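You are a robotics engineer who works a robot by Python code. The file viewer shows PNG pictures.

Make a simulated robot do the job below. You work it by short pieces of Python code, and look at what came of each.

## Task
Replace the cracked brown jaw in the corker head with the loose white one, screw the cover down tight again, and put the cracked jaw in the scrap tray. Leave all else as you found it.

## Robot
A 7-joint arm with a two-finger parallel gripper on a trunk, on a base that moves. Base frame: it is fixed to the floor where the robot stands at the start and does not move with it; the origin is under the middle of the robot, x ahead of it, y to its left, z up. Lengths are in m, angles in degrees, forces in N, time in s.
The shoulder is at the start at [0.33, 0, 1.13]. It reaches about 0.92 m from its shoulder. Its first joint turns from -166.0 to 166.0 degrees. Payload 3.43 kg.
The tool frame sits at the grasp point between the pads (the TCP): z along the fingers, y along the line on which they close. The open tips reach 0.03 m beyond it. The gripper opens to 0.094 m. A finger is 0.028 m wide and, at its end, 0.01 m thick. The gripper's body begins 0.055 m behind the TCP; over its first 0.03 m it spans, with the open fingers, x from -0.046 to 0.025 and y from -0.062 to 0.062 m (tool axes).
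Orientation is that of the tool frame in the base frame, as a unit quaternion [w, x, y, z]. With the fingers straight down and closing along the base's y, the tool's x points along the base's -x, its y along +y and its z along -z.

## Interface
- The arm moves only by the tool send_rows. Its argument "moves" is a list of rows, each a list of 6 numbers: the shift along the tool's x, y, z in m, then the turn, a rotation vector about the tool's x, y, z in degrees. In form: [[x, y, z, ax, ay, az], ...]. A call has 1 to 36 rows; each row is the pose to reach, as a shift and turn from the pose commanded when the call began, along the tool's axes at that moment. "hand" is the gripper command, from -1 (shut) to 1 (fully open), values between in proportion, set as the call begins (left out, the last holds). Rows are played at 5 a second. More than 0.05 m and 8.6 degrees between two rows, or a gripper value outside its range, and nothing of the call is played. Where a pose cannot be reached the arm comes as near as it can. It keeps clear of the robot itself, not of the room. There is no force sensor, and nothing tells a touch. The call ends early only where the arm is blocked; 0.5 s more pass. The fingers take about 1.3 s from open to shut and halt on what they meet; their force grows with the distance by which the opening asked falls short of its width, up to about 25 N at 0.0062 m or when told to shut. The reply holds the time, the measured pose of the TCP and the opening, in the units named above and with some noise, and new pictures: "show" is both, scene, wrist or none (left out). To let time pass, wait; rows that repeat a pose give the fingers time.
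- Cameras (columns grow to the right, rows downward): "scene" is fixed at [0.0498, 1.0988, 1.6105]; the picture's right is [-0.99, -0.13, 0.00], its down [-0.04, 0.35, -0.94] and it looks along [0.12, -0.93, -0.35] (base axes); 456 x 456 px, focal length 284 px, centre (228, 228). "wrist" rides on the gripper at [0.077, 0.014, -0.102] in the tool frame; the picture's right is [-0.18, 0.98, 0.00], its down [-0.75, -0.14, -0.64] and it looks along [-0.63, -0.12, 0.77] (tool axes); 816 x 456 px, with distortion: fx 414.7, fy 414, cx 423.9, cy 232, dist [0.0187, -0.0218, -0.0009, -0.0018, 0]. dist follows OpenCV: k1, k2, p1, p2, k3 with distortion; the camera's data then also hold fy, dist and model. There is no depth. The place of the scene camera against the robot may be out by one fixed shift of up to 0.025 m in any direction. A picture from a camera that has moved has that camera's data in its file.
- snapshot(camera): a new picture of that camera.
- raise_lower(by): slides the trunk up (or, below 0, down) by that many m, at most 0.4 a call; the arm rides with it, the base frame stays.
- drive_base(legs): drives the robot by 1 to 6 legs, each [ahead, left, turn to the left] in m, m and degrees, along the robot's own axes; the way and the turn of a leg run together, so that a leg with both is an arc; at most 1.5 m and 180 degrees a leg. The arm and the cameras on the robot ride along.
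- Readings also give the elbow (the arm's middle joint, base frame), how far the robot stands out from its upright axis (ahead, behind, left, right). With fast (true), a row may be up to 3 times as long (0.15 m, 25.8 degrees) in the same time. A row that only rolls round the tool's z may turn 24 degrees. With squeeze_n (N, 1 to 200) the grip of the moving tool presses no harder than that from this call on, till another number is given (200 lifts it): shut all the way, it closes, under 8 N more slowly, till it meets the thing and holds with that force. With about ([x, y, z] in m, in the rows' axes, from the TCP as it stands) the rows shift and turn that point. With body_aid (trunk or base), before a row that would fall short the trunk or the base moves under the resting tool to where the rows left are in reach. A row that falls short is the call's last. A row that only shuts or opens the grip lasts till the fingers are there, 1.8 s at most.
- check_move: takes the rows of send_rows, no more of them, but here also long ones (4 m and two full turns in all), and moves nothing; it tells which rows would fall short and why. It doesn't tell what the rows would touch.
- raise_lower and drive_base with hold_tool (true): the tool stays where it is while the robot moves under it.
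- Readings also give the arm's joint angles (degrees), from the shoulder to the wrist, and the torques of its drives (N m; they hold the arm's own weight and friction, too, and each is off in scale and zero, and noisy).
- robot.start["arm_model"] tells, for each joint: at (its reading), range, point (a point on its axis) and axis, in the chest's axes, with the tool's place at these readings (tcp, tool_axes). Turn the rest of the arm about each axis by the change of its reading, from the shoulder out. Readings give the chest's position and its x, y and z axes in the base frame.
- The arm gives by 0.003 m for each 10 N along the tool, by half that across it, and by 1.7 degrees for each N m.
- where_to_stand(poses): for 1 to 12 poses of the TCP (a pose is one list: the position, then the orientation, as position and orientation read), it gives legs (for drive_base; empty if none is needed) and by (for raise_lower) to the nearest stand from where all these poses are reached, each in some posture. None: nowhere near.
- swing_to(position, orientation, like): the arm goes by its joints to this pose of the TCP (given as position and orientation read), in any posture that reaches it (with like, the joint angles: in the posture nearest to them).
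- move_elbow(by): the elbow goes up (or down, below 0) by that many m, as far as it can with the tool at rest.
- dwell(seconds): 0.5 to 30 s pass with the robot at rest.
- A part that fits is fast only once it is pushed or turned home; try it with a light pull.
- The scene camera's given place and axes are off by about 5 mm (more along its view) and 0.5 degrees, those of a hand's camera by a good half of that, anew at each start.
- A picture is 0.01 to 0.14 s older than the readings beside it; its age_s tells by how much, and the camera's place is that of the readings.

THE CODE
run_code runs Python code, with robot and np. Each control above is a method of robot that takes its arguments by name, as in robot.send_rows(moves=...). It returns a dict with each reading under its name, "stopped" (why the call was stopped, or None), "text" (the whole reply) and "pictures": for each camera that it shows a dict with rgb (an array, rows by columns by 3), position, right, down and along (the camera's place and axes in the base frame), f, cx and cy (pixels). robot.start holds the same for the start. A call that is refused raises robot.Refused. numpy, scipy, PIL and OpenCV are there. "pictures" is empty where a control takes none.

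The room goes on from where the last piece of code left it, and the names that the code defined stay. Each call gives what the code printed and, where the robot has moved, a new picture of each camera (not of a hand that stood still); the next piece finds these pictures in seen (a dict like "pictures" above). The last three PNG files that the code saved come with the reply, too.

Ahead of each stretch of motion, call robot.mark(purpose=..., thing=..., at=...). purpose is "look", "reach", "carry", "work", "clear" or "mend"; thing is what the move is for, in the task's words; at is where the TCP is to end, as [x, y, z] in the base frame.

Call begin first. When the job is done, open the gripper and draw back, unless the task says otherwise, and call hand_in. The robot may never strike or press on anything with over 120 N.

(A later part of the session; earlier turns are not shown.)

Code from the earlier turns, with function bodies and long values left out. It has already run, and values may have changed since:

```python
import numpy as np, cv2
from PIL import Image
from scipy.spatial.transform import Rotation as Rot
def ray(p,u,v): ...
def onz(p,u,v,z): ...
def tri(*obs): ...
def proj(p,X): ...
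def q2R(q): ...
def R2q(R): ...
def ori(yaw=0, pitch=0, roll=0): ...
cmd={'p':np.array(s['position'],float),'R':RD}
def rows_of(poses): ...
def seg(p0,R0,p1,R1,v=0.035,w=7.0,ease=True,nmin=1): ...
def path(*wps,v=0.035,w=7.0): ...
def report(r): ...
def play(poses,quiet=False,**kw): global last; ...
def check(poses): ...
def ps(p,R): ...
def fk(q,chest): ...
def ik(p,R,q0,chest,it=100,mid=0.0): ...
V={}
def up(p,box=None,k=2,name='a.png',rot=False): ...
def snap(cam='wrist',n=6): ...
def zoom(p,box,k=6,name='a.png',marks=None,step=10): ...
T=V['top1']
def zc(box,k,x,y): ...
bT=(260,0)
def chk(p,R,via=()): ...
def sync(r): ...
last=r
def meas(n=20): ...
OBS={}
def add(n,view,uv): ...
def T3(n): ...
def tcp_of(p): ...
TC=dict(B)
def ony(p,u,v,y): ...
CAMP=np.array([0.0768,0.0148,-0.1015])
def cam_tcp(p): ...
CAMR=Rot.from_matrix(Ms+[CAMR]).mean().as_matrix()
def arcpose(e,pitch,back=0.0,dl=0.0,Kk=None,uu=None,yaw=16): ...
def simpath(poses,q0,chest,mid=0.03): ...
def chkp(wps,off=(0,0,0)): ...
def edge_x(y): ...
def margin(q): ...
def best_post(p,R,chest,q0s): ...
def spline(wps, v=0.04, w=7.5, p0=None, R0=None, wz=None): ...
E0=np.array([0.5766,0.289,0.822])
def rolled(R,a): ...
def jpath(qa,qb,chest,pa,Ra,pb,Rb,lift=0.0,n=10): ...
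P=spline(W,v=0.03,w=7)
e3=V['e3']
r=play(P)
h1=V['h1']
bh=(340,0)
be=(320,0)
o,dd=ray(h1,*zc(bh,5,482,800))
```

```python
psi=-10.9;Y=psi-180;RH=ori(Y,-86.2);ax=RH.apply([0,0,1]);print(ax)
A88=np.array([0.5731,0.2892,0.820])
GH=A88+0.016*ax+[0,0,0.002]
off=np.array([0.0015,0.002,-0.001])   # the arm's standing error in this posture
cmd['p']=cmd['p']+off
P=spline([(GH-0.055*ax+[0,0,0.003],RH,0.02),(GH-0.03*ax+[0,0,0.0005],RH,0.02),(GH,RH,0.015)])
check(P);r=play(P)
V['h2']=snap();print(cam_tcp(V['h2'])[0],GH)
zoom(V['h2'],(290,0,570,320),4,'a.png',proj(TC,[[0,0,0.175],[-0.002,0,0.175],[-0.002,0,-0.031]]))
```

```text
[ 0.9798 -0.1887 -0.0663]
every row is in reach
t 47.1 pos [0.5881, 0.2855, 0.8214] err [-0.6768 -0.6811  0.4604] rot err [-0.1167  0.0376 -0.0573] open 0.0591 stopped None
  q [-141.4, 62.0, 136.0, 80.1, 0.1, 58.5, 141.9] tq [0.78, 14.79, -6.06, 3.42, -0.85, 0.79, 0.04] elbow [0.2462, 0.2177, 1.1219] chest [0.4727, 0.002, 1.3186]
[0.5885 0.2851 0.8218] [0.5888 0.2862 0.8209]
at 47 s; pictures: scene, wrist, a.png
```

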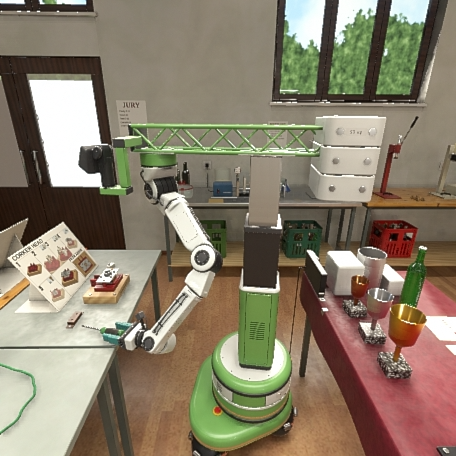

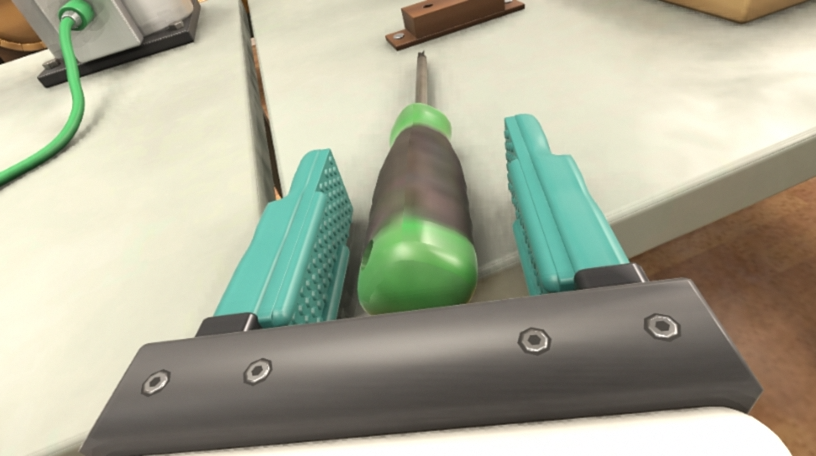

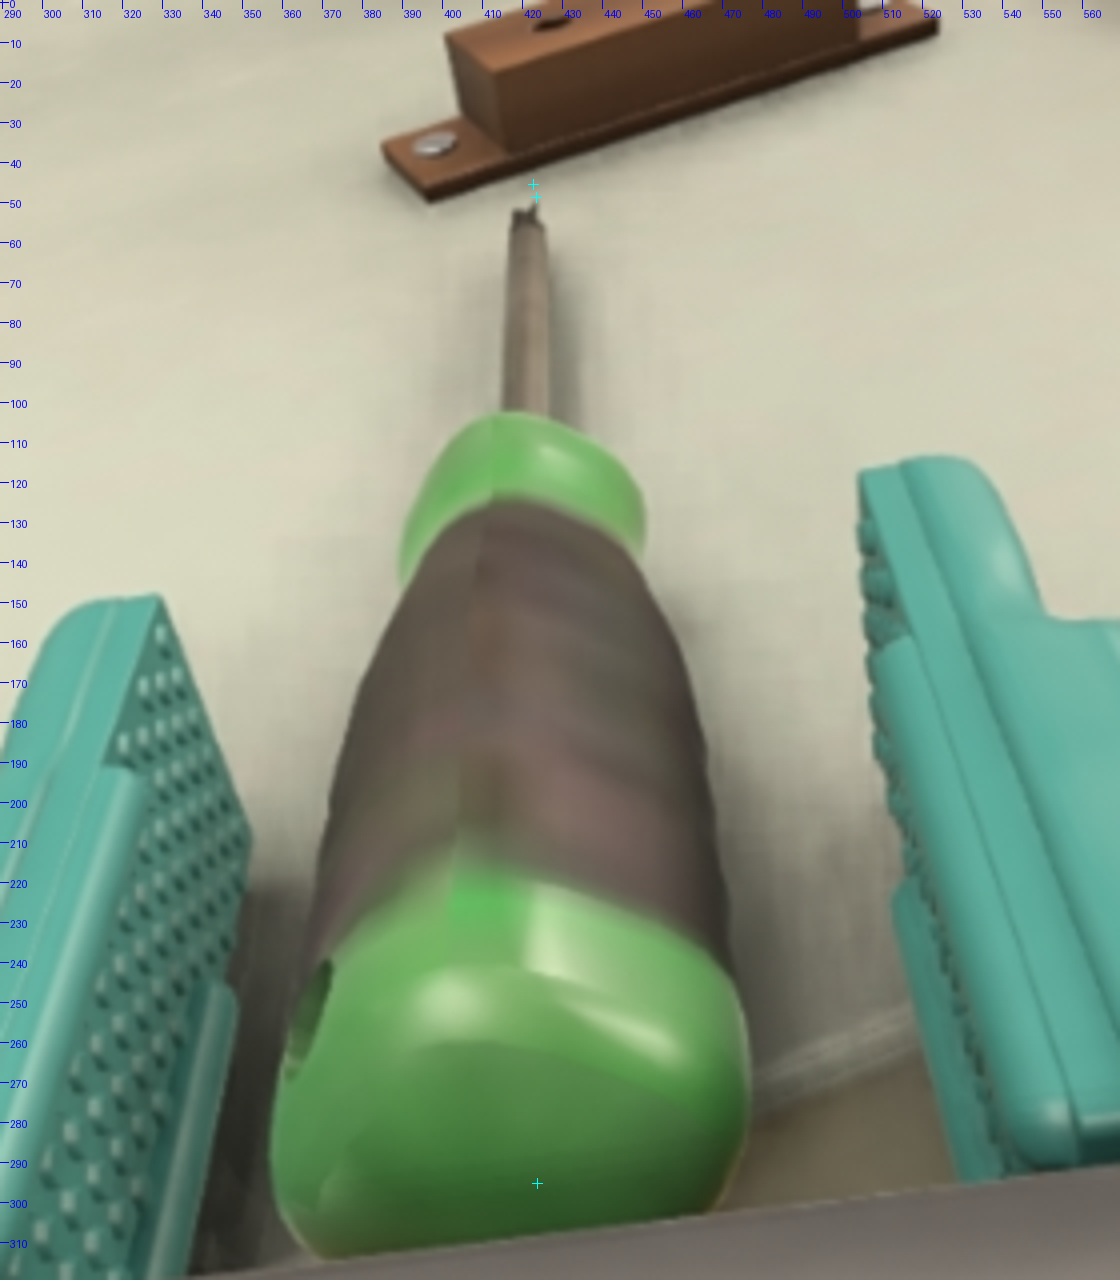

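```python
GH2=GH+RH.apply([-0.0005,-0.0012,0])
r=play([(GH2,RH),(GH2,RH)],hand=-1)
if r['opening']>0.036: r=play([(GH2,RH)]*3)
V['h3']=snap()
zoom(V['h3'],(290,0,570,320),4,'a.png',proj(TC,[[0,0,0.175],[-0.002,0,-0.031]]))
chest=np.array(last['chest position']);qa=np.array(last['joint angles'])
pa=GH2+[-0.005,0,0.07];Ra=ori(Y,-84)
qa2,_,_=ik(pa,Ra,qa,chest,30,0)
for Yb in (-170,-150,-120):
    pb=np.array([0.761,0.048,1.115]);Rb=ori(Yb)
    qb,e,pts=ik(pb,Rb,[-80,85,90,130,-85,-90,110],chest,60,0.05);qb,e,pts=ik(pb,Rb,qb,chest,10,0);print(Yb,qb.round(0),pts[3])
    W=[(pa,Ra,0.03)]+jpath(qa2,qb,chest,pa,Ra,pb,Rb,0.0)
    print([ (w[0]+w[1].apply([0,0,0.18])).round(2).tolist() for w in W])
    P=spline(W);print(len(P));check(P)
```

```text
t 48.1 pos [0.5883, 0.2863, 0.8207] err [-0.6712 -1.0657  0.2593] rot err [-0.1114  0.0371  0.1039] open 0.0334 stopped None
  q [-141.4, 61.8, 135.8, 79.9, 0.0, 58.5, 141.8] tq [1.33, 14.95, -6.18, 2.71, -0.72, 0.52, -0.06] elbow [0.2465, 0.2173, 1.1196] chest [0.4726, 0.0019, 1.3187]
-170 [-73.  92.  91. 132. -91. -88. 110.] [0.6176 0.3451 1.329 ]
[[0.76, 0.25, 0.87], [0.83, 0.31, 0.88], [0.89, 0.34, 0.9], [0.94, 0.35, 0.9], [0.98, 0.33, 0.9], [1.0, 0.28, 0.9], [1.0, 0.22, 0.89], [0.97, 0.16, 0.89], [0.92, 0.1, 0.89], [0.84, 0.06, 0.91], [0.76, 0.05, 0.94]]
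21
every row is in reach
-150 [-73.  92.  91. 132. -91. -88.  90.] [0.6176 0.3451 1.3287]
[[0.76, 0.25, 0.87], [0.83, 0.31, 0.88], [0.89, 0.34, 0.9], [0.94, 0.35, 0.9], [0.98, 0.33, 0.9], [1.0, 0.28, 0.9], [1.0, 0.22, 0.89], [0.97, 0.16, 0.89], [0.92, 0.1, 0.89], [0.84, 0.06, 0.91], [0.76, 0.05, 0.94]]
21
every row is in reach
-120 [-73.  91.  91. 132. -91. -89.  60.] [0.6176 0.3451 1.3281]
[[0.76, 0.25, 0.87], [0.83, 0.31, 0.88], [0.89, 0.34, 0.9], [0.94, 0.35, 0.9], [0.98, 0.33, 0.9], [1.0, 0.28, 0.9], [1.0, 0.22, 0.89], [0.97, 0.16, 0.89], [0.92, 0.1, 0.89], [0.84, 0.06, 0.91], [0.76, 0.05, 0.94]]
22
every row is in reach
at 48 s; pictures: scene, wrist, a.png
```

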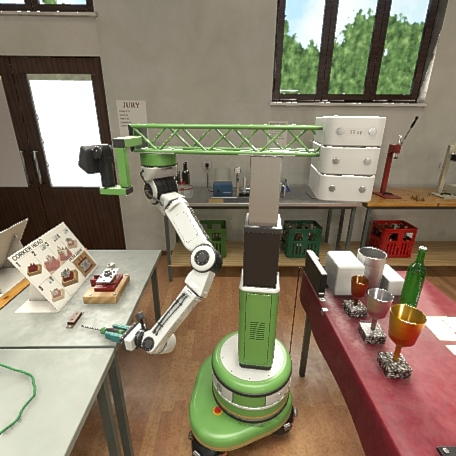

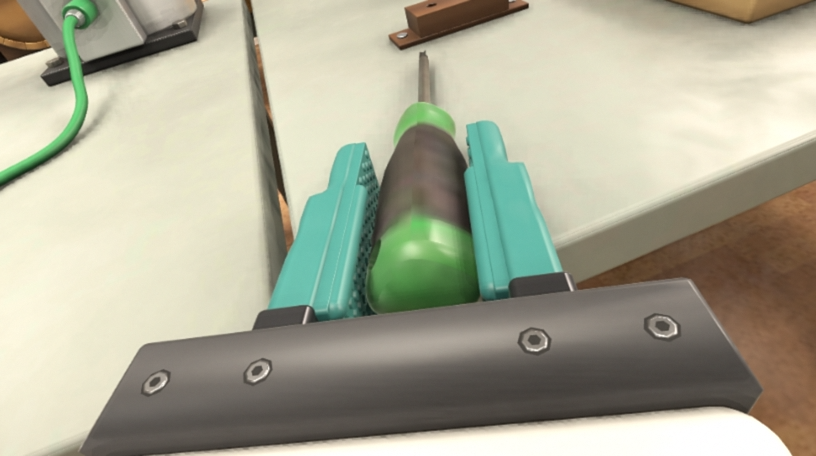

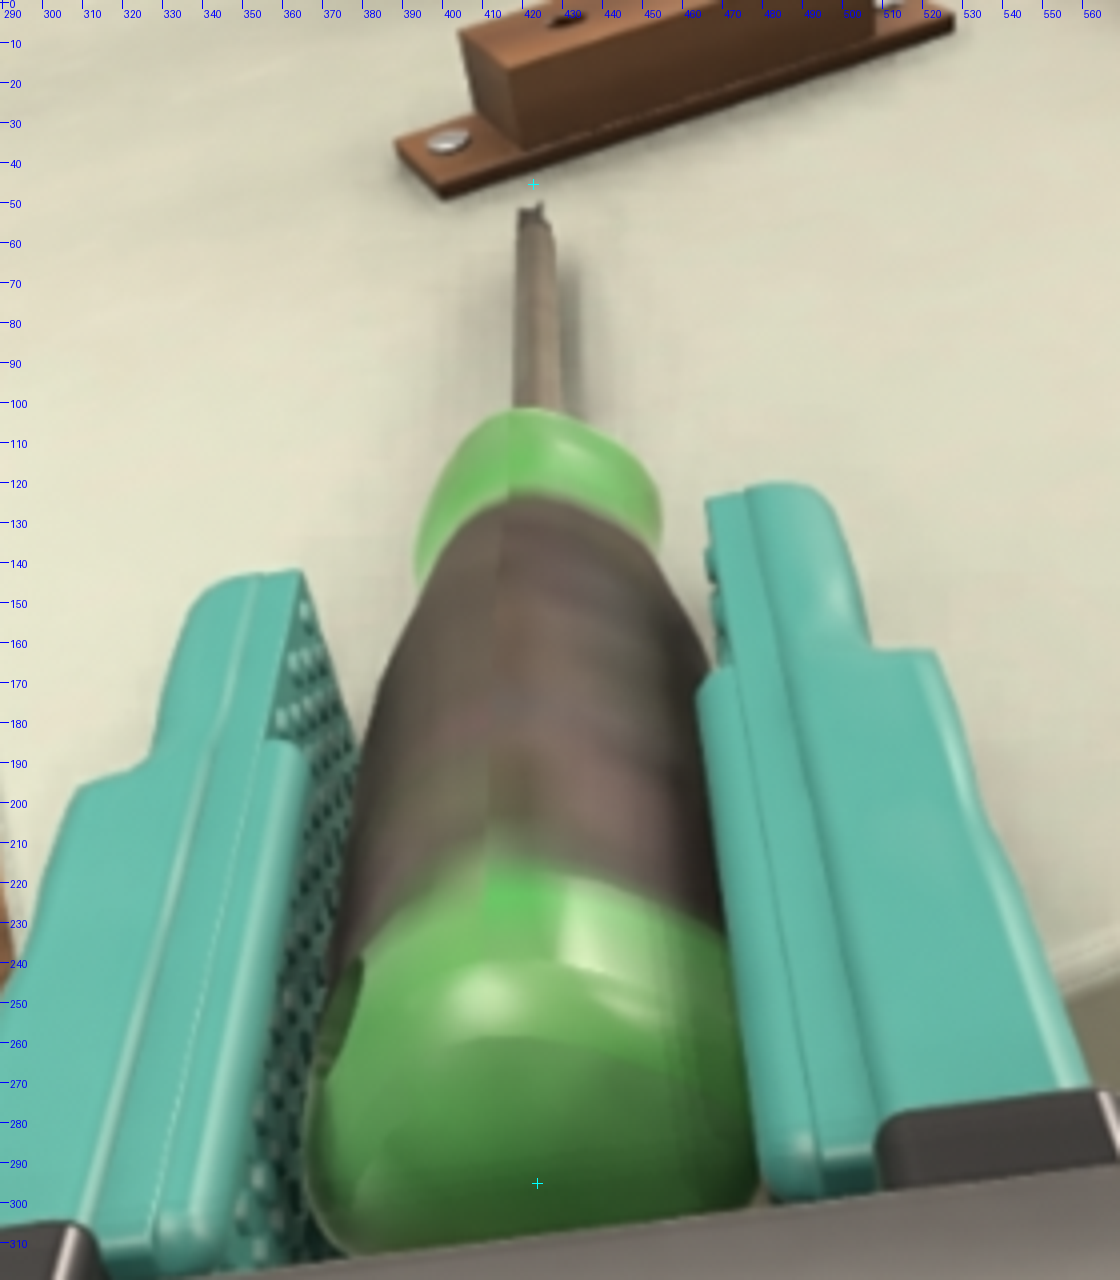

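```python
Yb=-170
for pm,Ym in [([0.64,0.29,1.09],-170),([0.68,0.25,1.10],-170),([0.62,0.25,1.10],-160)]:
    pm=np.array(pm);Rm=ori(Ym)
    qb,e,pts=ik(pm,Rm,[-110,88,100,125,-88,-80,140],chest,60,0.02);qb,e,pts=ik(pm,Rm,qb,chest,10,0);print(qb.round(0),pts[3])
    W=[(pa,Ra,0.03)]+jpath(qa2,qb,chest,pa,Ra,pm,Rm,0.0)
    print([ (w[0]+w[1].apply([0,0,0.18])).round(2).tolist() for w in W])
    W+=[(np.array([0.761,0.048,1.115]),ori(Yb))]
    P=spline(W);print(len(P));check(P)
```

```text
[-121.   92.   96.  125.  -89.  -84.  166.] [0.3156 0.3398 1.33  ]
[[0.76, 0.25, 0.87], [0.79, 0.34, 0.88], [0.81, 0.41, 0.88], [0.82, 0.46, 0.88], [0.82, 0.49, 0.88], [0.82, 0.5, 0.87], [0.8, 0.48, 0.87], [0.78, 0.45, 0.86], [0.75, 0.4, 0.87], [0.7, 0.34, 0.88], [0.64, 0.29, 0.91]]
26
would fall short: row 23 (row 23: the arm would meet the robot's body; short by 0.008 m and 0.0 degrees; another posture of the arm reaches the last pose; with body_aid the robot looks for a place from which the rows are in reach)
[-112.   92.   94.  127.  -90.  -85.  155.] [0.37   0.36   1.3316]
[[0.76, 0.25, 0.87], [0.8, 0.33, 0.88], [0.83, 0.4, 0.89], [0.85, 0.45, 0.89], [0.86, 0.47, 0.89], [0.86, 0.47, 0.88], [0.85, 0.44, 0.87], [0.83, 0.4, 0.87], [0.8, 0.35, 0.88], [0.75, 0.3, 0.89], [0.68, 0.25, 0.92]]
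25
would fall short: row 22 (row 22: the arm would meet the robot's body; short by 0.017 m and 0.0 degrees; another posture of the arm reaches the last pose; with body_aid the robot looks for a place from which the rows are in reach)
[-123.   93.   95.  133.  -89.  -84.  150.] [0.3023 0.3329 1.3382]
[[0.76, 0.25, 0.87], [0.8, 0.33, 0.88], [0.82, 0.4, 0.89], [0.83, 0.45, 0.9], [0.83, 0.47, 0.9], [0.83, 0.47, 0.89], [0.81, 0.45, 0.88], [0.79, 0.41, 0.88], [0.75, 0.35, 0.88], [0.69, 0.3, 0.89], [0.62, 0.25, 0.92]]
26
would fall short: row 19, 20, 21, 22, 23, 24, 25 (row 19: the arm would meet the robot's body; short by 0.007 m and 1.0 degrees; another posture of the arm reaches the last pose; with body_aid the robot looks for a place from which the rows are in reach)
at 48 s; pictures: scene, wrist
```

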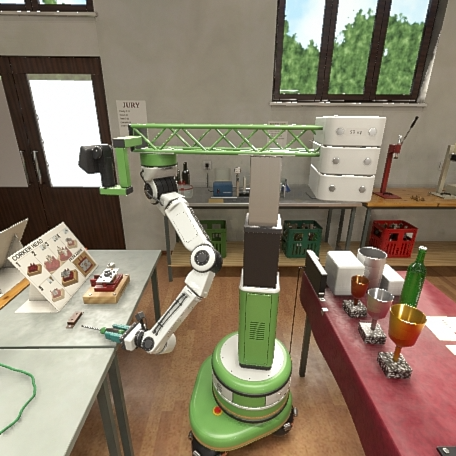

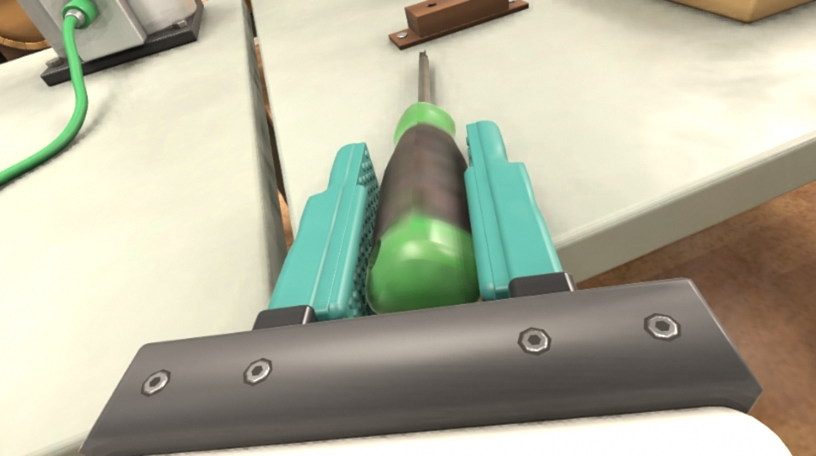

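```python
dz=0.09
def via_tip(tp,R,L=0.176): return (np.array(tp)-R.apply([0,0,L]),R)
cands={
'a':[via_tip([0.78,0.28,0.91],ori(-185,-65)),via_tip([0.79,0.28,0.92],ori(-180,-40)),via_tip([0.78,0.2,0.935],ori(-175,-15)),via_tip([0.761,0.048,0.935],ori(-170))],
'b':[via_tip([0.79,0.31,0.91],ori(-175,-65)),via_tip([0.81,0.31,0.92],ori(-168,-40)),via_tip([0.80,0.22,0.935],ori(-165,-15)),via_tip([0.761,0.048,0.935],ori(-165))],
'c':[via_tip([0.80,0.33,0.91],ori(-170,-68)),via_tip([0.83,0.33,0.92],ori(-160,-45)),via_tip([0.82,0.23,0.935],ori(-160,-20)),via_tip([0.761,0.048,0.935],ori(-165))]}
for k,W in cands.items():
    P=spline([(p-[0,0,dz],R) for p,R in W]);print(k,len(P));check(P)
    o=simpath(P,last['joint angles'],np.array(last['chest position']),0.0);print([a[0].round(0).tolist() for a in o[::3]])
```

```text
a 16
would fall short: row 12 (row 12: the arm would meet the robot's body; short by 0.032 m and 5.0 degrees; another posture of the arm reaches the last pose; with body_aid the robot looks for a place from which the rows are in reach)
[[-141.0, 65.0, 136.0, 85.0, -1.0, 53.0, 141.0], [-136.0, 82.0, 136.0, 111.0, -9.0, 19.0, 137.0], [-119.0, 100.0, 133.0, 127.0, -25.0, -10.0, 128.0], [-93.0, 117.0, 132.0, 133.0, -53.0, -26.0, 118.0], [-71.0, 119.0, 131.0, 132.0, -77.0, -37.0, 113.0], [-57.0, 115.0, 127.0, 130.0, -88.0, -46.0, 105.0]]
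b 17
every row is in reach
[[-142.0, 64.0, 136.0, 84.0, -1.0, 53.0, 142.0], [-143.0, 76.0, 136.0, 109.0, -10.0, 18.0, 141.0], [-129.0, 88.0, 128.0, 126.0, -26.0, -17.0, 135.0], [-107.0, 100.0, 119.0, 130.0, -53.0, -41.0, 127.0], [-88.0, 103.0, 115.0, 129.0, -73.0, -57.0, 120.0], [-70.0, 99.0, 113.0, 130.0, -80.0, -67.0, 105.0]]
c 17
every row is in reach
[[-142.0, 63.0, 136.0, 83.0, -1.0, 54.0, 142.0], [-146.0, 71.0, 135.0, 107.0, -10.0, 19.0, 143.0], [-137.0, 76.0, 125.0, 126.0, -25.0, -22.0, 141.0], [-117.0, 80.0, 110.0, 131.0, -46.0, -57.0, 134.0], [-97.0, 82.0, 102.0, 131.0, -63.0, -78.0, 124.0], [-78.0, 78.0, 100.0, 131.0, -73.0, -90.0, 110.0]]
at 48 s; pictures: scene, wrist
```

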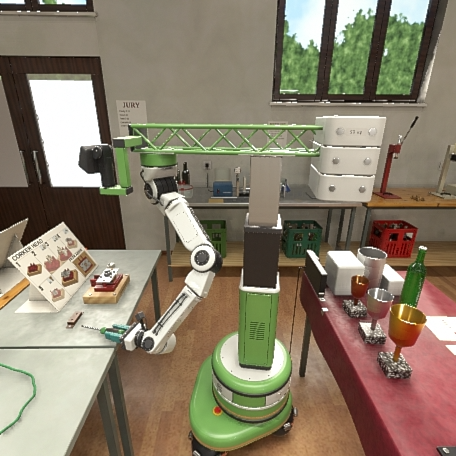

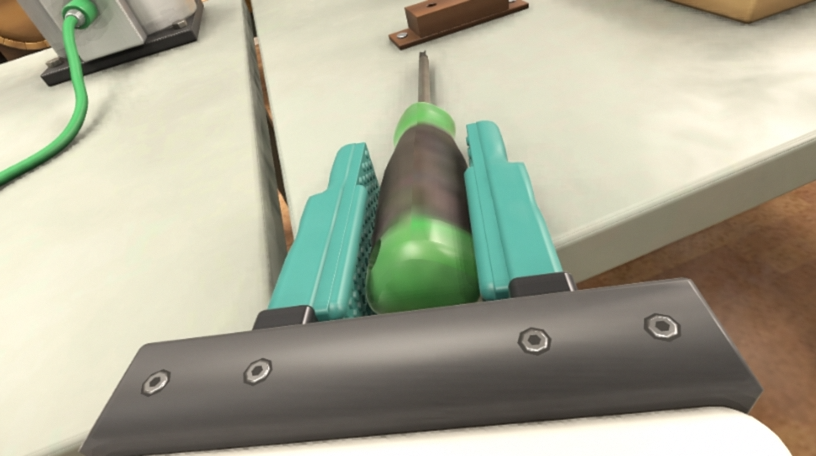

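```python
robot.mark(purpose='carry',thing='screwdriver to the left cover screw',at=[0.761,0.048,1.11])
r=robot.raise_lower(by=dz);last=r;cmd['p']=cmd['p']+[0,0,dz];report(r)
P=spline(cands['c']);rr=check(P)
if 'every row' in rr['text']:
    r=play(P)
    if 'out of reach' in r['text']: print(r['text'])
V['L1']=snap();print(cam_tcp(V['L1'])[0])
zoom(V['L1'],(300,0,560,160),6,'a.png')
```

```text
t 49.8 pos [0.589, 0.287, 0.9099] err [ 0.0288 -0.3657 -0.5407] rot err [-0.096   0.1983  0.1044] open 0.0334 stopped None
  q [-141.0, 62.3, 136.3, 80.1, -1.0, 58.2, 142.4] tq [1.11, 14.61, -6.13, 3.75, -1.04, 0.9, -0.11] elbow [0.2458, 0.2186, 1.2131] chest [0.4727, 0.0018, 1.4061]
every row is in reach
t 53.5 pos [0.7625, 0.0488, 1.1129] err [1.5 0.8 1.9] rot err [-0.2123 -0.1435  0.2877] open 0.0334 stopped None
  q [-74.4, 78.5, 100.3, 130.4, -74.5, -89.6, 107.7] tq [1.22, 13.27, -9.0, 2.46, -0.84, 0.04, 0.0] elbow [0.6055, 0.3375, 1.3268] chest [0.4724, 0.0011, 1.4101]
[0.7631 0.0482 1.1119]
at 54 s; pictures: scene, wrist, a.png
```

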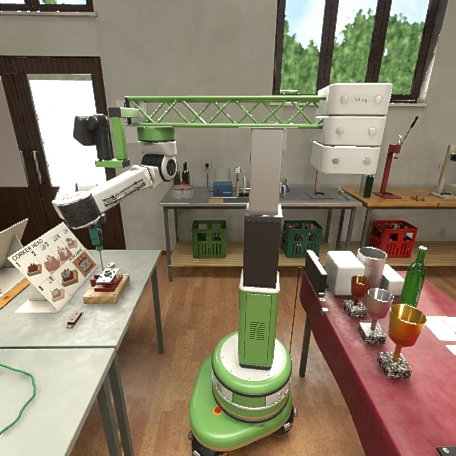

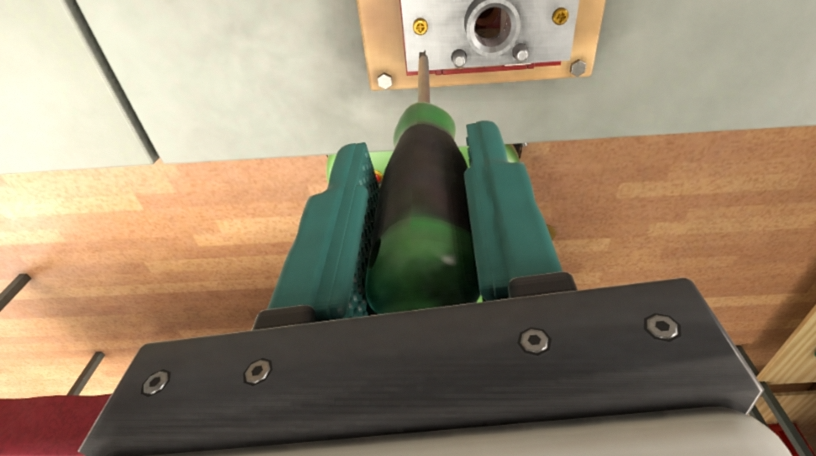

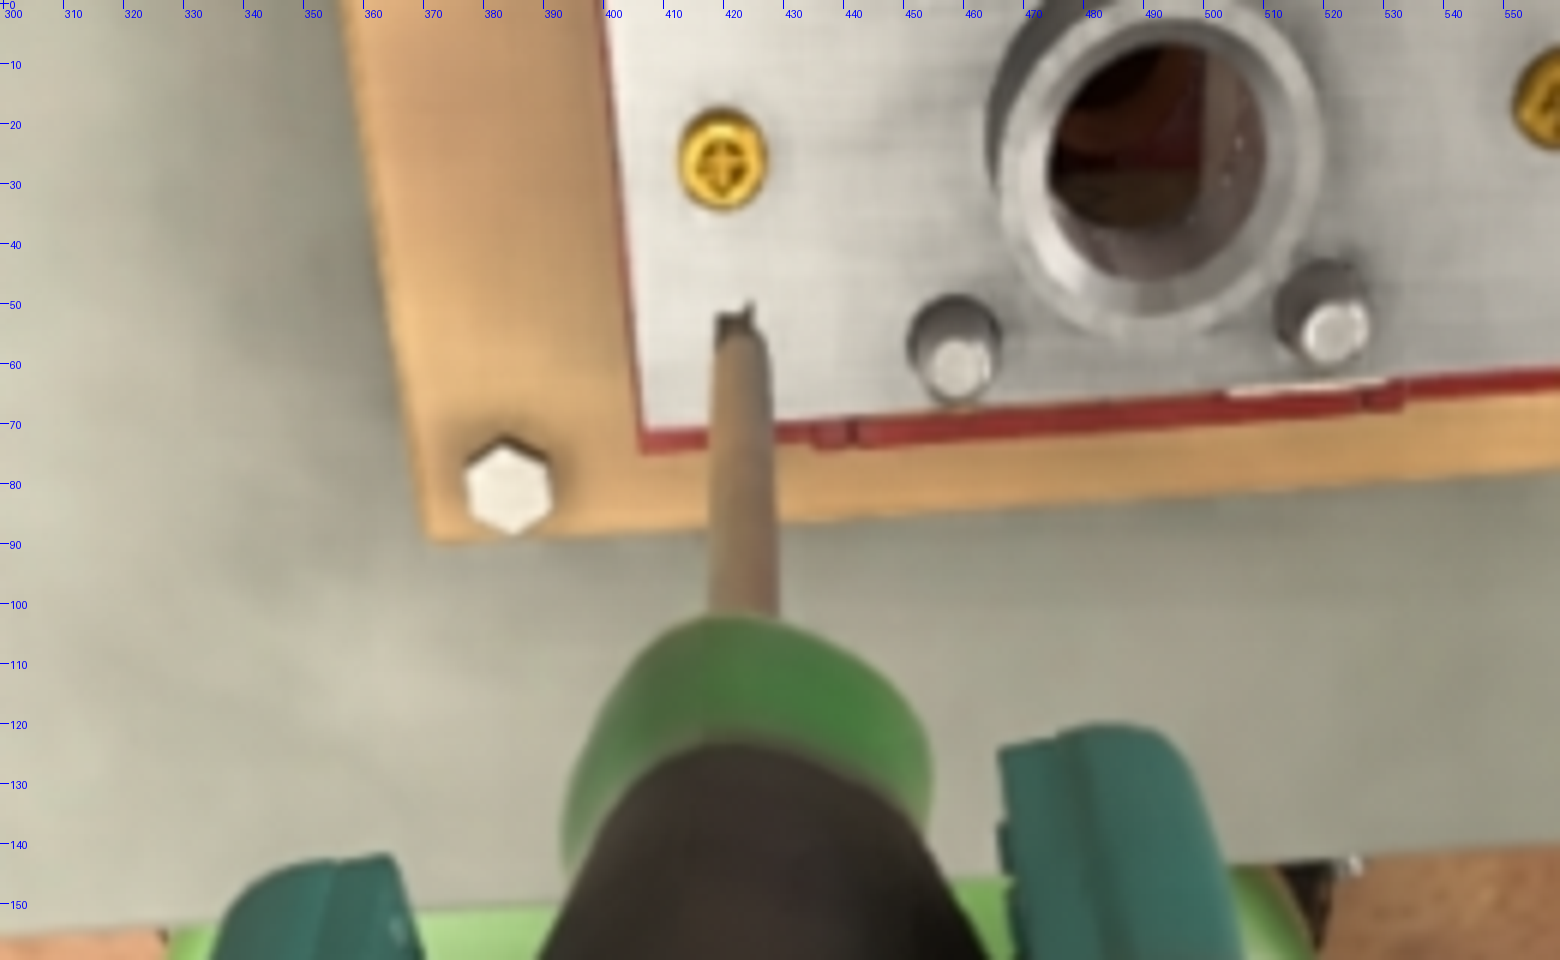

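```python
L1=V['L1'];zoom(L1,(480,0,620,100),9,'a.png')
def brass(p,uv,rad=14,show=None):
    u0,v0=int(round(uv[0])),int(round(uv[1]));x0,y0=max(0,u0-rad),max(0,v0-rad)
    im=p['rgb'][y0:v0+rad+1,x0:u0+rad+1].astype(np.float32);k=6
    im=cv2.resize(im,None,fx=k,fy=k,interpolation=cv2.INTER_CUBIC)
    sat=(im[...,0]-im[...,2])/(im[...,0]+im[...,2]+10)
    m=(sat>0.25).astype(np.uint8)
    n,lab,st,cen=cv2.connectedComponentsWithStats(m)
    c=np.array([(uv[0]-x0+.5)*k,(uv[1]-y0+.5)*k]);cand=[i for i in range(1,n) if st[i,4]>40*k*k]
    i=min(cand,key=lambda i:np.linalg.norm(cen[i]-c))
    cnt=max(cv2.findContours((lab==i).astype(np.uint8),cv2.RETR_EXTERNAL,cv2.CHAIN_APPROX_NONE)[0],key=len)
    (a,b),(w,h),ang=cv2.fitEllipse(cv2.convexHull(cnt))
    return np.array([x0+(a+.5)/k-.5,y0+(b+.5)/k-.5]),(w/k,h/k)
OBS.pop('screwR')
for n,v,uv in [('sL','top1',(476,117)),('sR','top1',(315,146)),('sR','card',(332,24)),('sL','L1',(420,26)),('sR','L1',(560,16))]:
    c,sz=brass(V[v],uv);print(n,v,c,sz);add(n,v,c)
zoom(T,(220,10,290,70),10,'b.png')
zoom(V['h3'],(380,0,540,60),9,'c.png')
```

```text
sL top1 [475.762  117.0377] (18.147356669108074, 19.006341298421223)
sR top1 [314.8203 145.822 ] (16.7240473429362, 18.700228373209637)
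sR card [332.1432  23.531 ] (15.818621317545572, 17.951797485351562)
sL L1 [419.9403  26.1616] (14.756060282389322, 16.49075698852539)
sR L1 [559.9339  15.8593] (15.002606709798178, 17.615257263183594)
at 54 s; pictures: a.png, b.png, c.png
```

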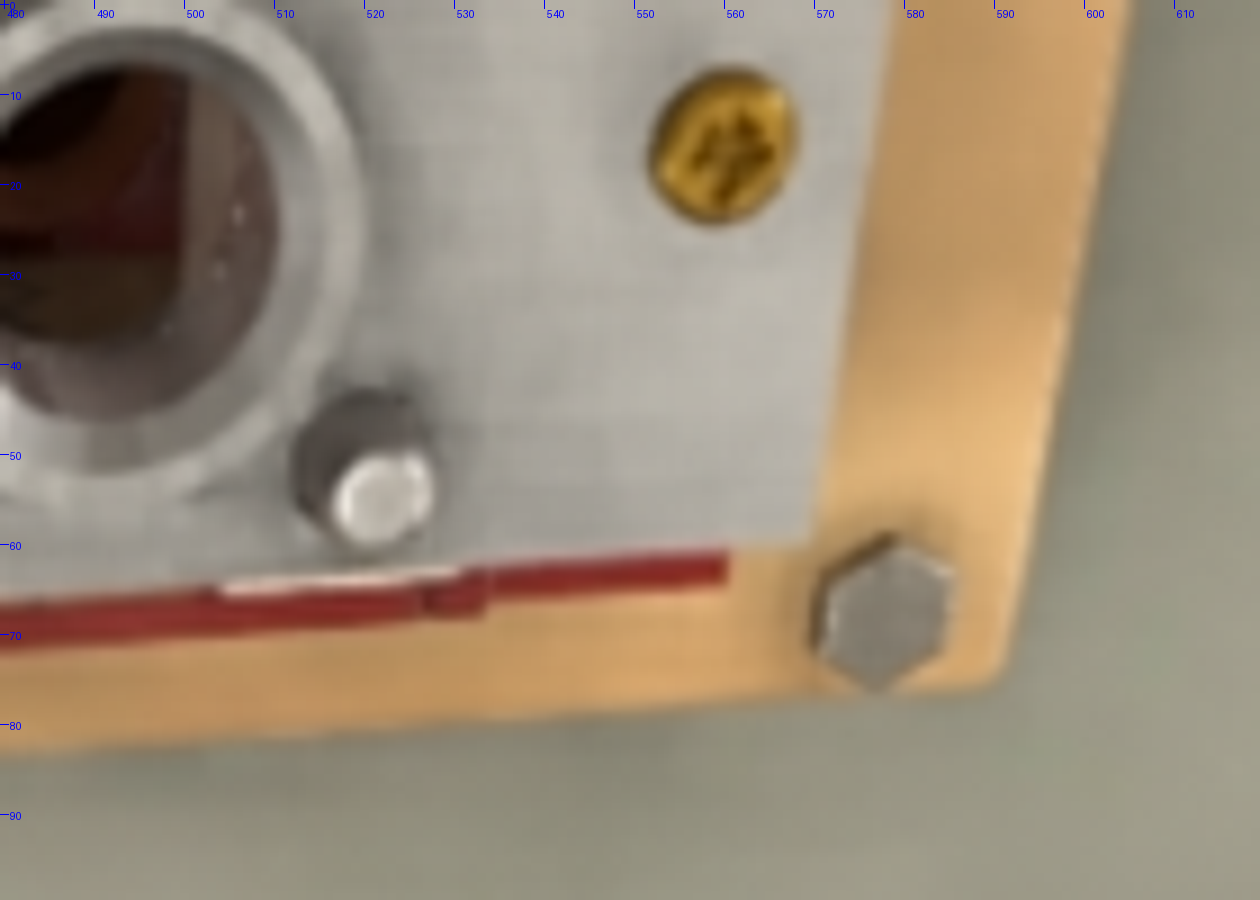

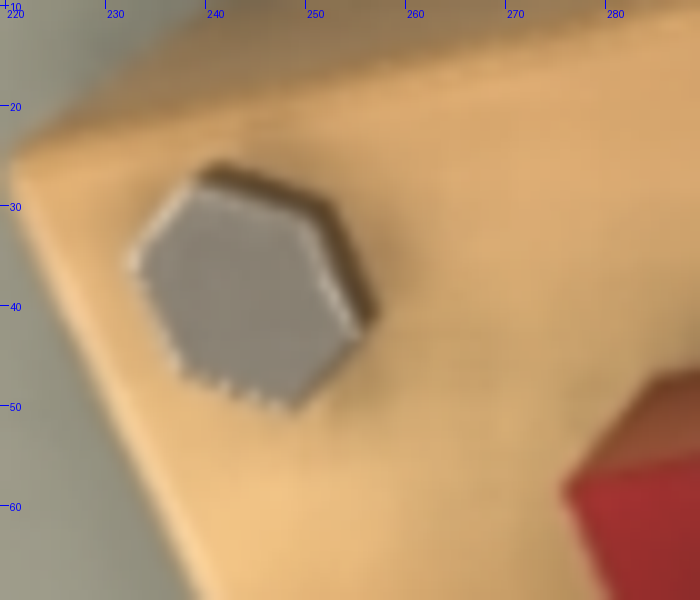

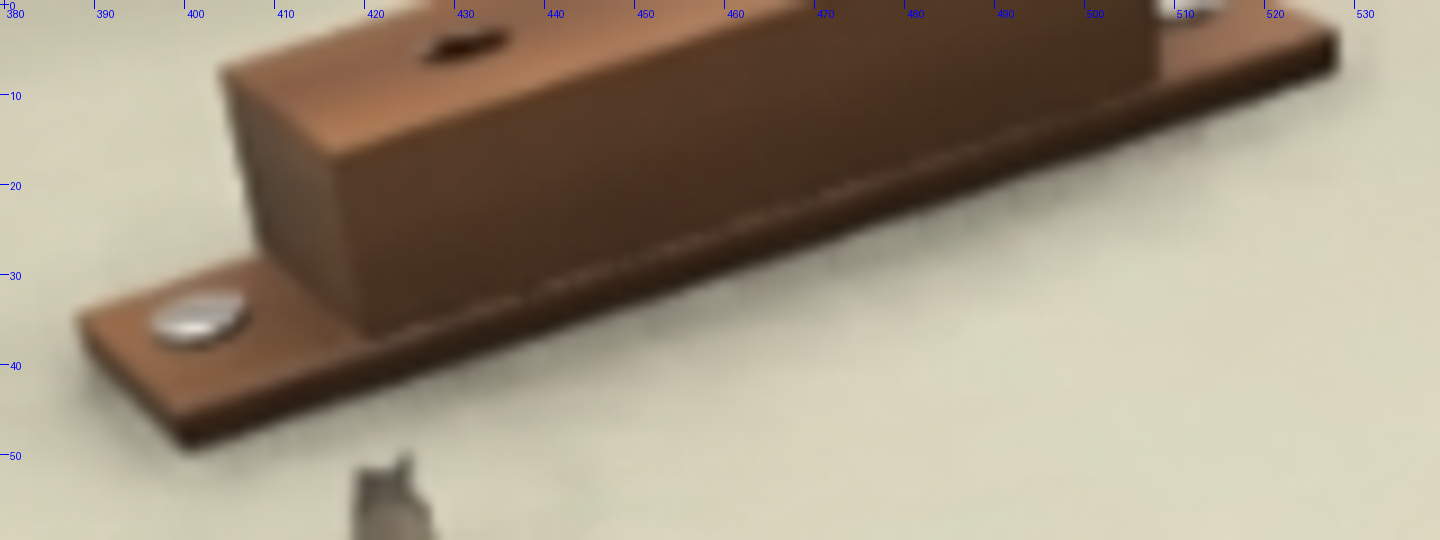

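```python
from scipy.optimize import least_squares
add('covNL','top1',zc(bT,5,1160,291));add('covNL','L1',zc((300,0),6,643,430))
add('covNR','top1',zc(bT,5,84,500));add('covNR','L1',zc((480,0),9,808,542))
add('pinNL','top1',zc(bT,5,813,462));add('pinNL','L1',zc((300,0),6,958,367))
add('pinNR','top1',zc(bT,5,412,550));add('pinNR','L1',zc((480,0),9,380,497))
add('boltNR','top1',zc((220,10),10,245,296));add('boltNR','L1',zc((480,0),9,887,617))
add('collar','L1',zc((300,0),6,1162,160))
add('h2','h3',zc((380,0),9,465,46));add('rc2','h3',zc((380,0),9,331,157));add('rc3','h3',zc((380,0),9,220,71));add('rf2','h3',zc((380,0),9,180,420));add('rf3','h3',zc((380,0),9,77,320));add('rf1','h3',zc((380,0),9,1337,33))
READ={'card':[0.7011,0.0005,1.0713],'top1':[0.7347,0.0197,1.021],'rest1':[0.8056,0.2757,0.9599],'sd1':[0.9478,0.278,0.9604],'sd2':[1.0154,0.303,0.8742],'h3':[0.5883,0.2863,0.8207],'L1':last['position']}
FING=[((307.8,151.5),1,-1,0.0752),((333.0,211.8),-1,-1,0.0752),((528.5,113.2),1,1,0.0752),((530,184.8),-1,1,0.0752),((282,156),1,-1,0.094),((309.7,215),-1,-1,0.094),((557.5,108),1,1,0.094),((556.3,180),-1,1,0.094),((329.5,147.5),1,-1,0.0593),((504,117),1,1,0.0593),((352.5,208.5),-1,-1,0.0593)]
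def mkcam(p,R,mt,mr):
    M=R.as_matrix()@Rot.from_rotvec(mr).as_matrix()@CAMR
    c={k:TC[k] for k in ('f','fy','cx','cy','dist')};c['position']=p+R.apply(CAMP+mt);c['right'],c['down'],c['along']=M.T;return c
def BA(names=None,verbose=True):
    global MT,MR,PTS,VC,TCc
    names=names or [n for n in OBS if len(OBS[n])>1]
    vs=sorted({o[0] for n in names for o in OBS[n]})
    base={}
    for v in vs:
        p,R=cam_tcp(V[v])
        if v in READ: p=(p+np.array(READ[v]))/2
        base[v]=(p,R)
    X0=np.array([T3(n)[0] for n in names])
    def unpack(x): return x[:3],x[3:6],x[6:9],x[9:9+6*len(vs)].reshape(-1,6),x[9+6*len(vs):].reshape(-1,3)
    def res(x):
        mt,mr,fg,dv,X=unpack(x);out=[mt/0.002,mr/np.radians(0.3),(fg-[0.014,0.0005,0.03])/[0.0005,0.001,0.0007],(dv/([0.0005]*3+[np.radians(0.1)]*3)).ravel()]
        cams={v:mkcam(base[v][0]+dv[i,:3],Rot.from_rotvec(dv[i,3:])*base[v][1],mt,mr) for i,v in enumerate(vs)}
        for j,n in enumerate(names):
            for v,a,b in OBS[n]: out.append((proj(cams[v],X[j])-[a,b])/0.5)
        c0=mkcam(np.zeros(3),Rot.identity(),mt,mr)
        for uv,sx,sy,w in FING: out.append((proj(c0,[sx*fg[0],sy*(w/2+fg[1]),fg[2]])-uv)/1.5)
        return np.concatenate(out)
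    x0=np.r_[np.zeros(6),0.014,0.0005,0.03,np.zeros(6*len(vs)),X0.ravel()]
    sol=least_squares(res,x0,loss='soft_l1',f_scale=2,x_scale=1e-3)
    mt,mr,fg,dv,X=unpack(sol.x);MT,MR=mt,mr;PTS=dict(zip(names,X))
    VC={v:mkcam(base[v][0]+dv[i,:3],Rot.from_rotvec(dv[i,3:])*base[v][1],mt,mr) for i,v in enumerate(vs)}
    TCc=mkcam(np.zeros(3),Rot.identity(),mt,mr)
    if verbose:
        print('mount',mt*1000,np.degrees(mr),'fing',fg,'rms',np.sqrt(np.mean(sol.fun**2)))
        for i,v in enumerate(vs): print(v,(dv[i,:3]*1000).round(2),np.degrees(dv[i,3:]).round(2))
BA()
for n in PTS: print(n,PTS[n])
```

```text
mount [0.9316 0.2555 0.3379] [ 0.0293 -0.1459 -0.108 ] fing [0.0139 0.0008 0.0294] rms 0.3929790177005211
L1 [-0.17 -0.28  0.21] [-0.07  0.02  0.01]
card [-0.28 -0.12 -0.32] [0.01 0.07 0.03]
h3 [-0.06  0.19 -0.  ] [ 0.05 -0.    0.01]
rest1 [-0.38  0.45  0.09] [0.04 0.03 0.01]
sd1 [ 0.03 -0.29  0.02] [-0.03 -0.01  0.02]
sd2 [ 0.08 -0.33  0.03] [-0.01 -0.   -0.  ]
top1 [ 1.09  0.42 -0.05] [-0.05 -0.08 -0.02]
h1 [0.8101 0.2008 0.8186]
h2 [0.8048 0.2363 0.8186]
rc1 [0.799  0.1832 0.8183]
rc2 [0.7891 0.2501 0.8178]
rc3 [0.8162 0.2541 0.8181]
rc4 [0.826  0.1873 0.8186]
rf1 [0.8016 0.1673 0.804 ]
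rf2 [0.7865 0.2657 0.8034]
rf3 [0.8135 0.2699 0.8038]
sdtip [0.8409 0.2514 0.807 ]
sdblack [0.857 0.256 0.808]
sdneck [0.9396 0.2801 0.8126]
sdhole [1.0248 0.3023 0.8311]
pinFR [ 0.7957 -0.018   0.9026]
pinFL [0.7886 0.0263 0.9014]
collar [0.7713 0.0003 0.9087]
covFR [ 0.8111 -0.056   0.8905]
covFL [0.7937 0.0663 0.8893]
jtopNR [ 0.8712 -0.2367  0.8227]
jtopNL [ 0.8784 -0.1909  0.8241]
jtopFR [ 0.8909 -0.24    0.8239]
jtopFL [ 0.8967 -0.1935  0.8269]
jbotNR [ 0.8711 -0.2361  0.798 ]
jbotNL [ 0.881  -0.194   0.7956]
jpin [ 0.8882 -0.2065  0.8374]
boltFL [0.8116 0.0928 0.8442]
sL [0.7633 0.0494 0.893 ]
sR [ 0.7782 -0.0485  0.8925]
covNL [0.7307 0.0568 0.8916]
covNR [ 0.7491 -0.0647  0.8908]
pinNL [0.7443 0.019  0.9   ]
pinNR [ 0.7523 -0.026   0.9004]
boltNR [ 0.7288 -0.0928  0.8421]
at 54 s; pictures: none, as the robot has not moved
```

```python
def rectify(cam,rgb,c,z,half=0.009,n=540,yaw=0):
    # top-down patch: up = base +x (turned by yaw), left = +y
    a=np.linspace(half,-half,n);X,Yy=np.meshgrid(a,a,indexing='ij');cs,sn=np.cos(np.radians(yaw)),np.sin(np.radians(yaw))
    Pw=np.stack([c[0]+X*cs-Yy*sn,c[1]+X*sn+Yy*cs,np.full_like(X,z)],-1).reshape(-1,3)
    uv=proj(cam,Pw).reshape(n,n,2).astype(np.float32)
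    return cv2.remap(rgb,uv[...,0],uv[...,1],cv2.INTER_CUBIC)
def cross(im):
    im=im.copy();n=im.shape[0]//2;cv2.line(im,(n-8,n),(n+8,n),(0,255,255),1);cv2.line(im,(n,n-8),(n,n+8),(0,255,255),1);return im
Image.fromarray(np.vstack([np.hstack([cross(rectify(VC[v],V[v]['rgb'],PTS[n],0.8940,n=450)) for n in ('sL','sR')]) for v in ('L1','top1')])).save('a.png')
zoom(L1,(405,40,440,75),24,'b.png',step=5)
for z in (0.165,0.168,0.171):
    c=onz(TCc,422.9,53.7,z);w1=onz(TCc,424.5,50,z)-c;w2=onz(TCc,419,52,z)-c
    print(c,np.degrees(np.arctan2(w1[1],w1[0])),np.degrees(np.arctan2(w2[1],w2[0])),np.linalg.norm(w1),np.linalg.norm(w2))
print(onz(TCc,423.7,100,0.105),onz(TCc,418,100,0.105)-onz(TCc,429.4,100,0.105),onz(TCc,423.5,135,0.070))
```

```text
[-0.0016 -0.0001  0.165 ] 35.00742439726013 -56.842203529701564 0.002377014289205015 0.0025848958087111625
[-0.0025 -0.0003  0.168 ] 35.00742439726051 -56.84220352970214 0.002403806390195163 0.002614031009904748
[-0.0034 -0.0004  0.171 ] 35.007424397260316 -56.84220352970191 0.0024305984911853454 0.002643166211098356
[-0.0061 -0.0005  0.105 ] [ 0.0011 -0.0057  0.    ] [-0.0078 -0.0009  0.07  ]
at 54 s; pictures: a.png, b.png
```

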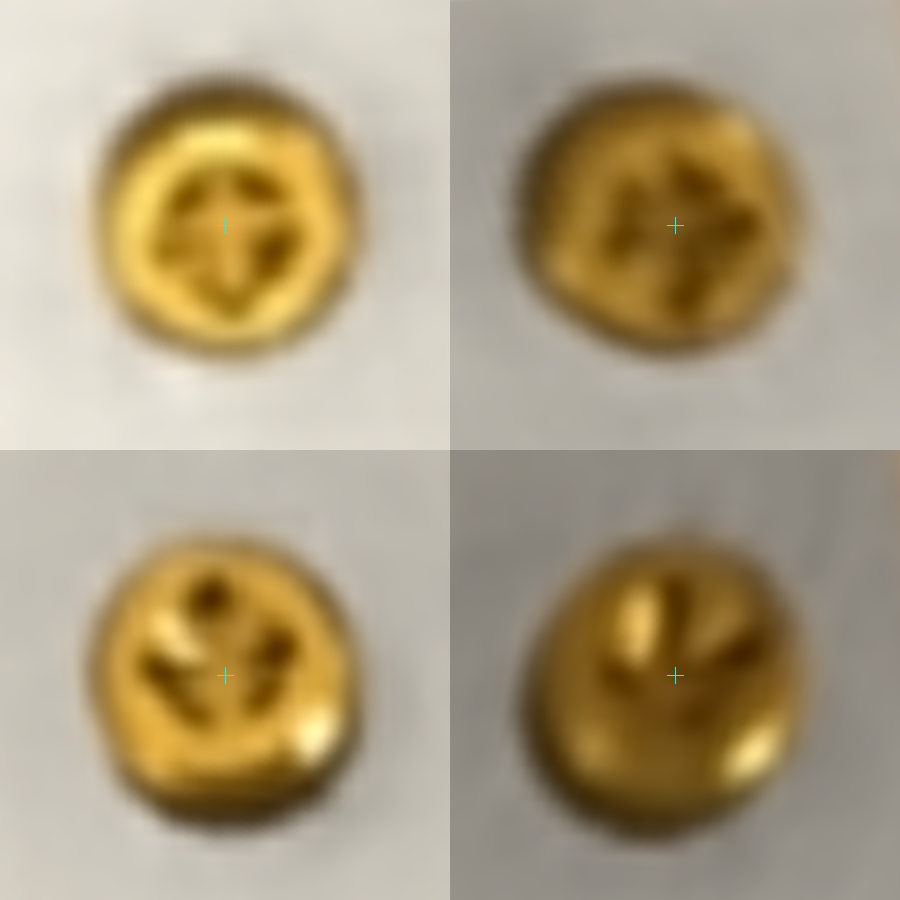

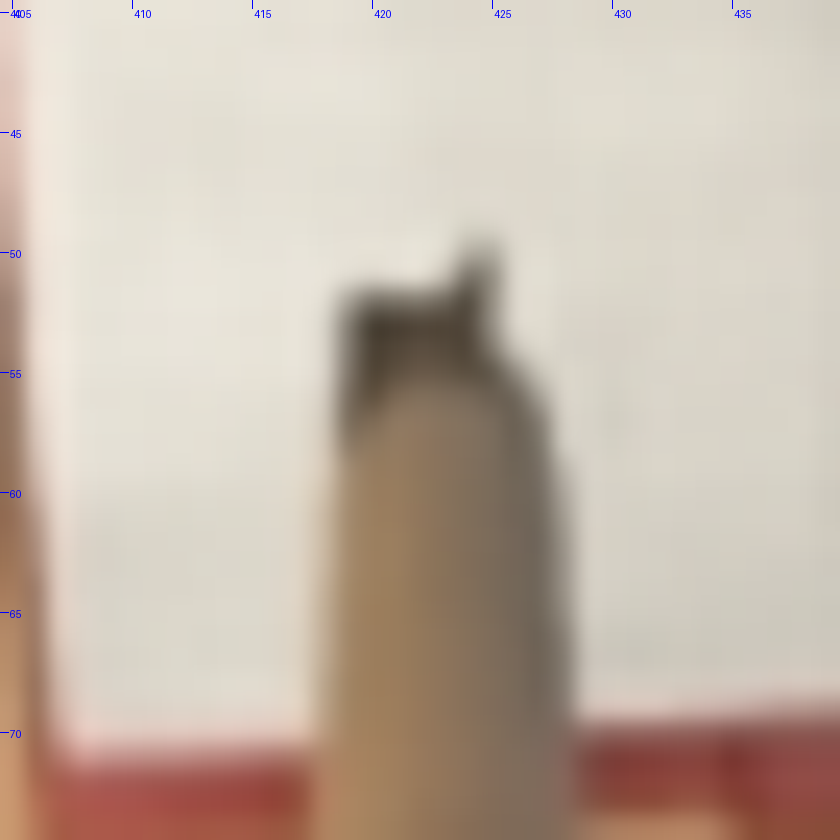

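```python
print(onz(TCc,422.9,61,0.1566))
TIP=np.array([-0.003,-0.0003,0.1726])
state={'yaw':-165.0}
def tp(t,yaw):
    R=ori(yaw);return (np.array(t,float)-R.apply(TIP),R)
def tip_now(): return cmd['p']+cmd['R'].apply(TIP)
def tipmove(t1,yaw1=None,v=0.03,w=20,ease=True,nmin=1):
    t0=tip_now();y0=state['yaw'];yaw1=y0 if yaw1 is None else yaw1;t1=np.array(t1,float)
    n=max(nmin,int(np.ceil((1.13 if ease else 1)*max(np.linalg.norm(t1-t0)/v,abs(yaw1-y0)/w)-1e-9)))
    ts=np.arange(1,n+1)/n
    if ease: ts=0.7*ts+0.3*(3*ts**2-2*ts**3)
    state['yaw']=yaw1
    return [tp(t0+(t1-t0)*t,y0+(yaw1-y0)*t) for t in ts]
def look(name,n=6):
    V[name]=snap(n=n);READ[name]=last['position'];p,R=cam_tcp(V[name]);p=(p+np.array(last['position']))/2
    R=Rot.concatenate([R,q2R(last['orientation'])]).mean()
    VC[name]=mkcam(p,R,MT,MR);POSE[name]=(p,R);return VC[name]
POSE={}
SL=PTS['sL'].copy();SR=PTS['sR'].copy()
robot.mark(purpose='reach',thing='left cover screw',at=[float(a) for a in tp([SL[0],SL[1],0.891],-224)[0]])
P=tipmove([SL[0],SL[1],0.9005],-224,v=0.015,w=16)
try: r=play(P)
except robot.Refused as e: print('refused',e)
c=look('L2');print('tip',POSE['L2'][0]+POSE['L2'][1].apply(TIP))
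zoom(V['L2'],(390,20,460,90),12,'a.png',proj(c,[SL,POSE['L2'][0]+POSE['L2'][1].apply(TIP)]))
```

```text
[-0.0033 -0.0004  0.1566]
refused row 1 steps farther than a row can; nothing moved
tip [0.7602 0.0474 0.9398]
at 54 s; pictures: scene, wrist, a.png
```

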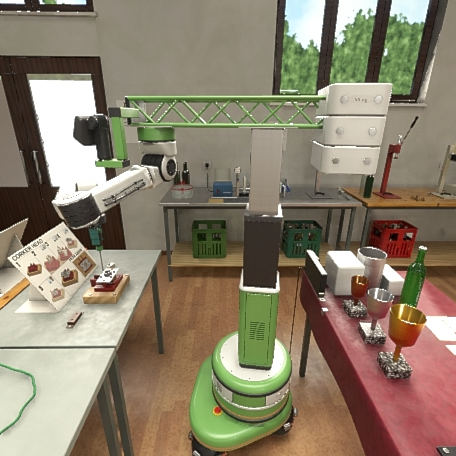

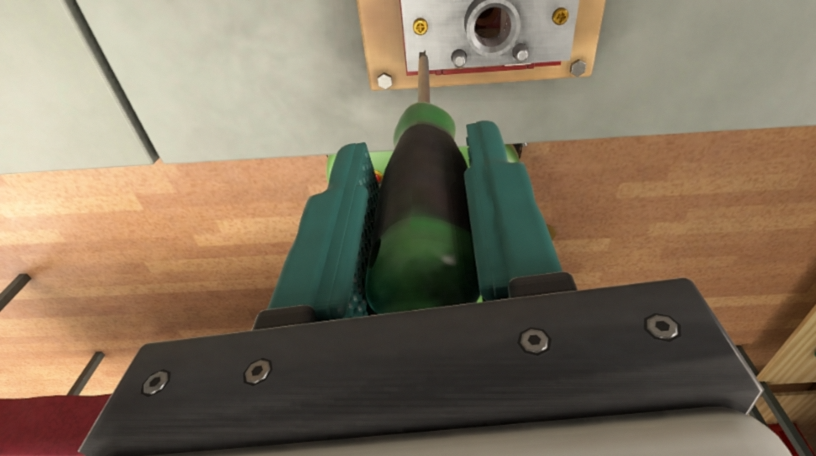

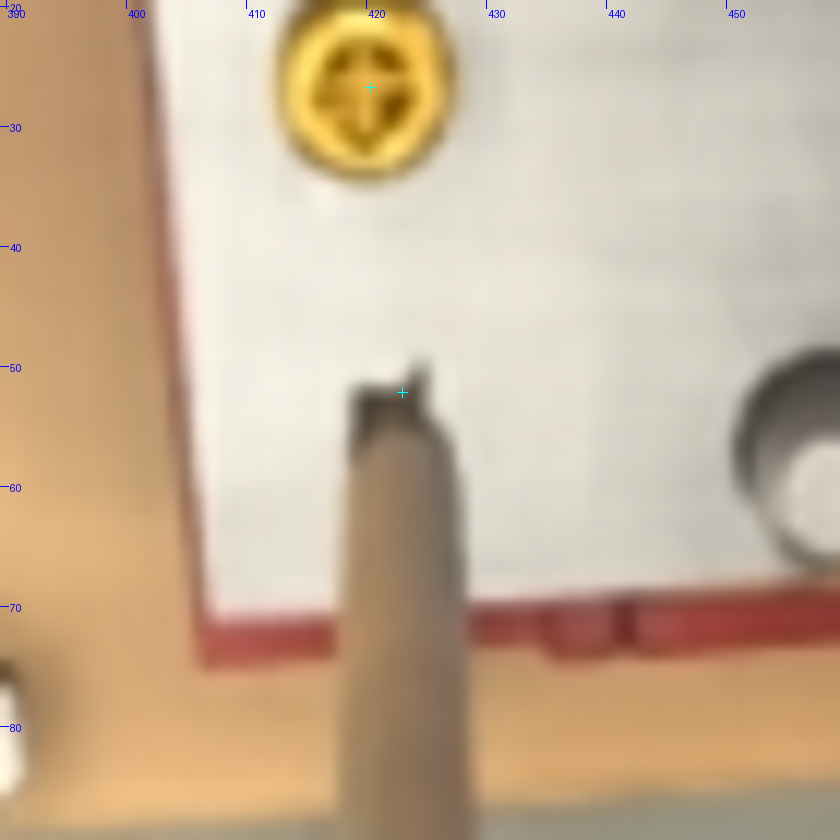

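```python
state['yaw']=-165.0
cmd['p']=cmd['p']+[0.001,0.0,0.001]
P=tipmove([SL[0],SL[1],0.9005],-224,v=0.015,w=8.2)
r=play(P)
c=look('L2');print('tip',POSE['L2'][0]+POSE['L2'][1].apply(TIP))
zoom(V['L2'],(390,20,460,90),12,'a.png',proj(c,[SL,POSE['L2'][0]+POSE['L2'][1].apply(TIP)]))
```

```text
t 55.7 pos [0.7648, 0.0483, 1.0731] err [-0.4829  1.2074  0.    ] rot err [0.0429 0.1062 0.2057] open 0.0334 stopped None
  q [-71.5, 82.9, 109.6, 127.2, -72.4, -79.1, 165.2] tq [1.55, 14.26, -9.05, 2.65, -0.97, -0.11, -0.09] elbow [0.6207, 0.3388, 1.3556] chest [0.4725, 0.0009, 1.4101]
tip [0.7635 0.0505 0.9003]
at 56 s; pictures: scene, wrist, a.png
```

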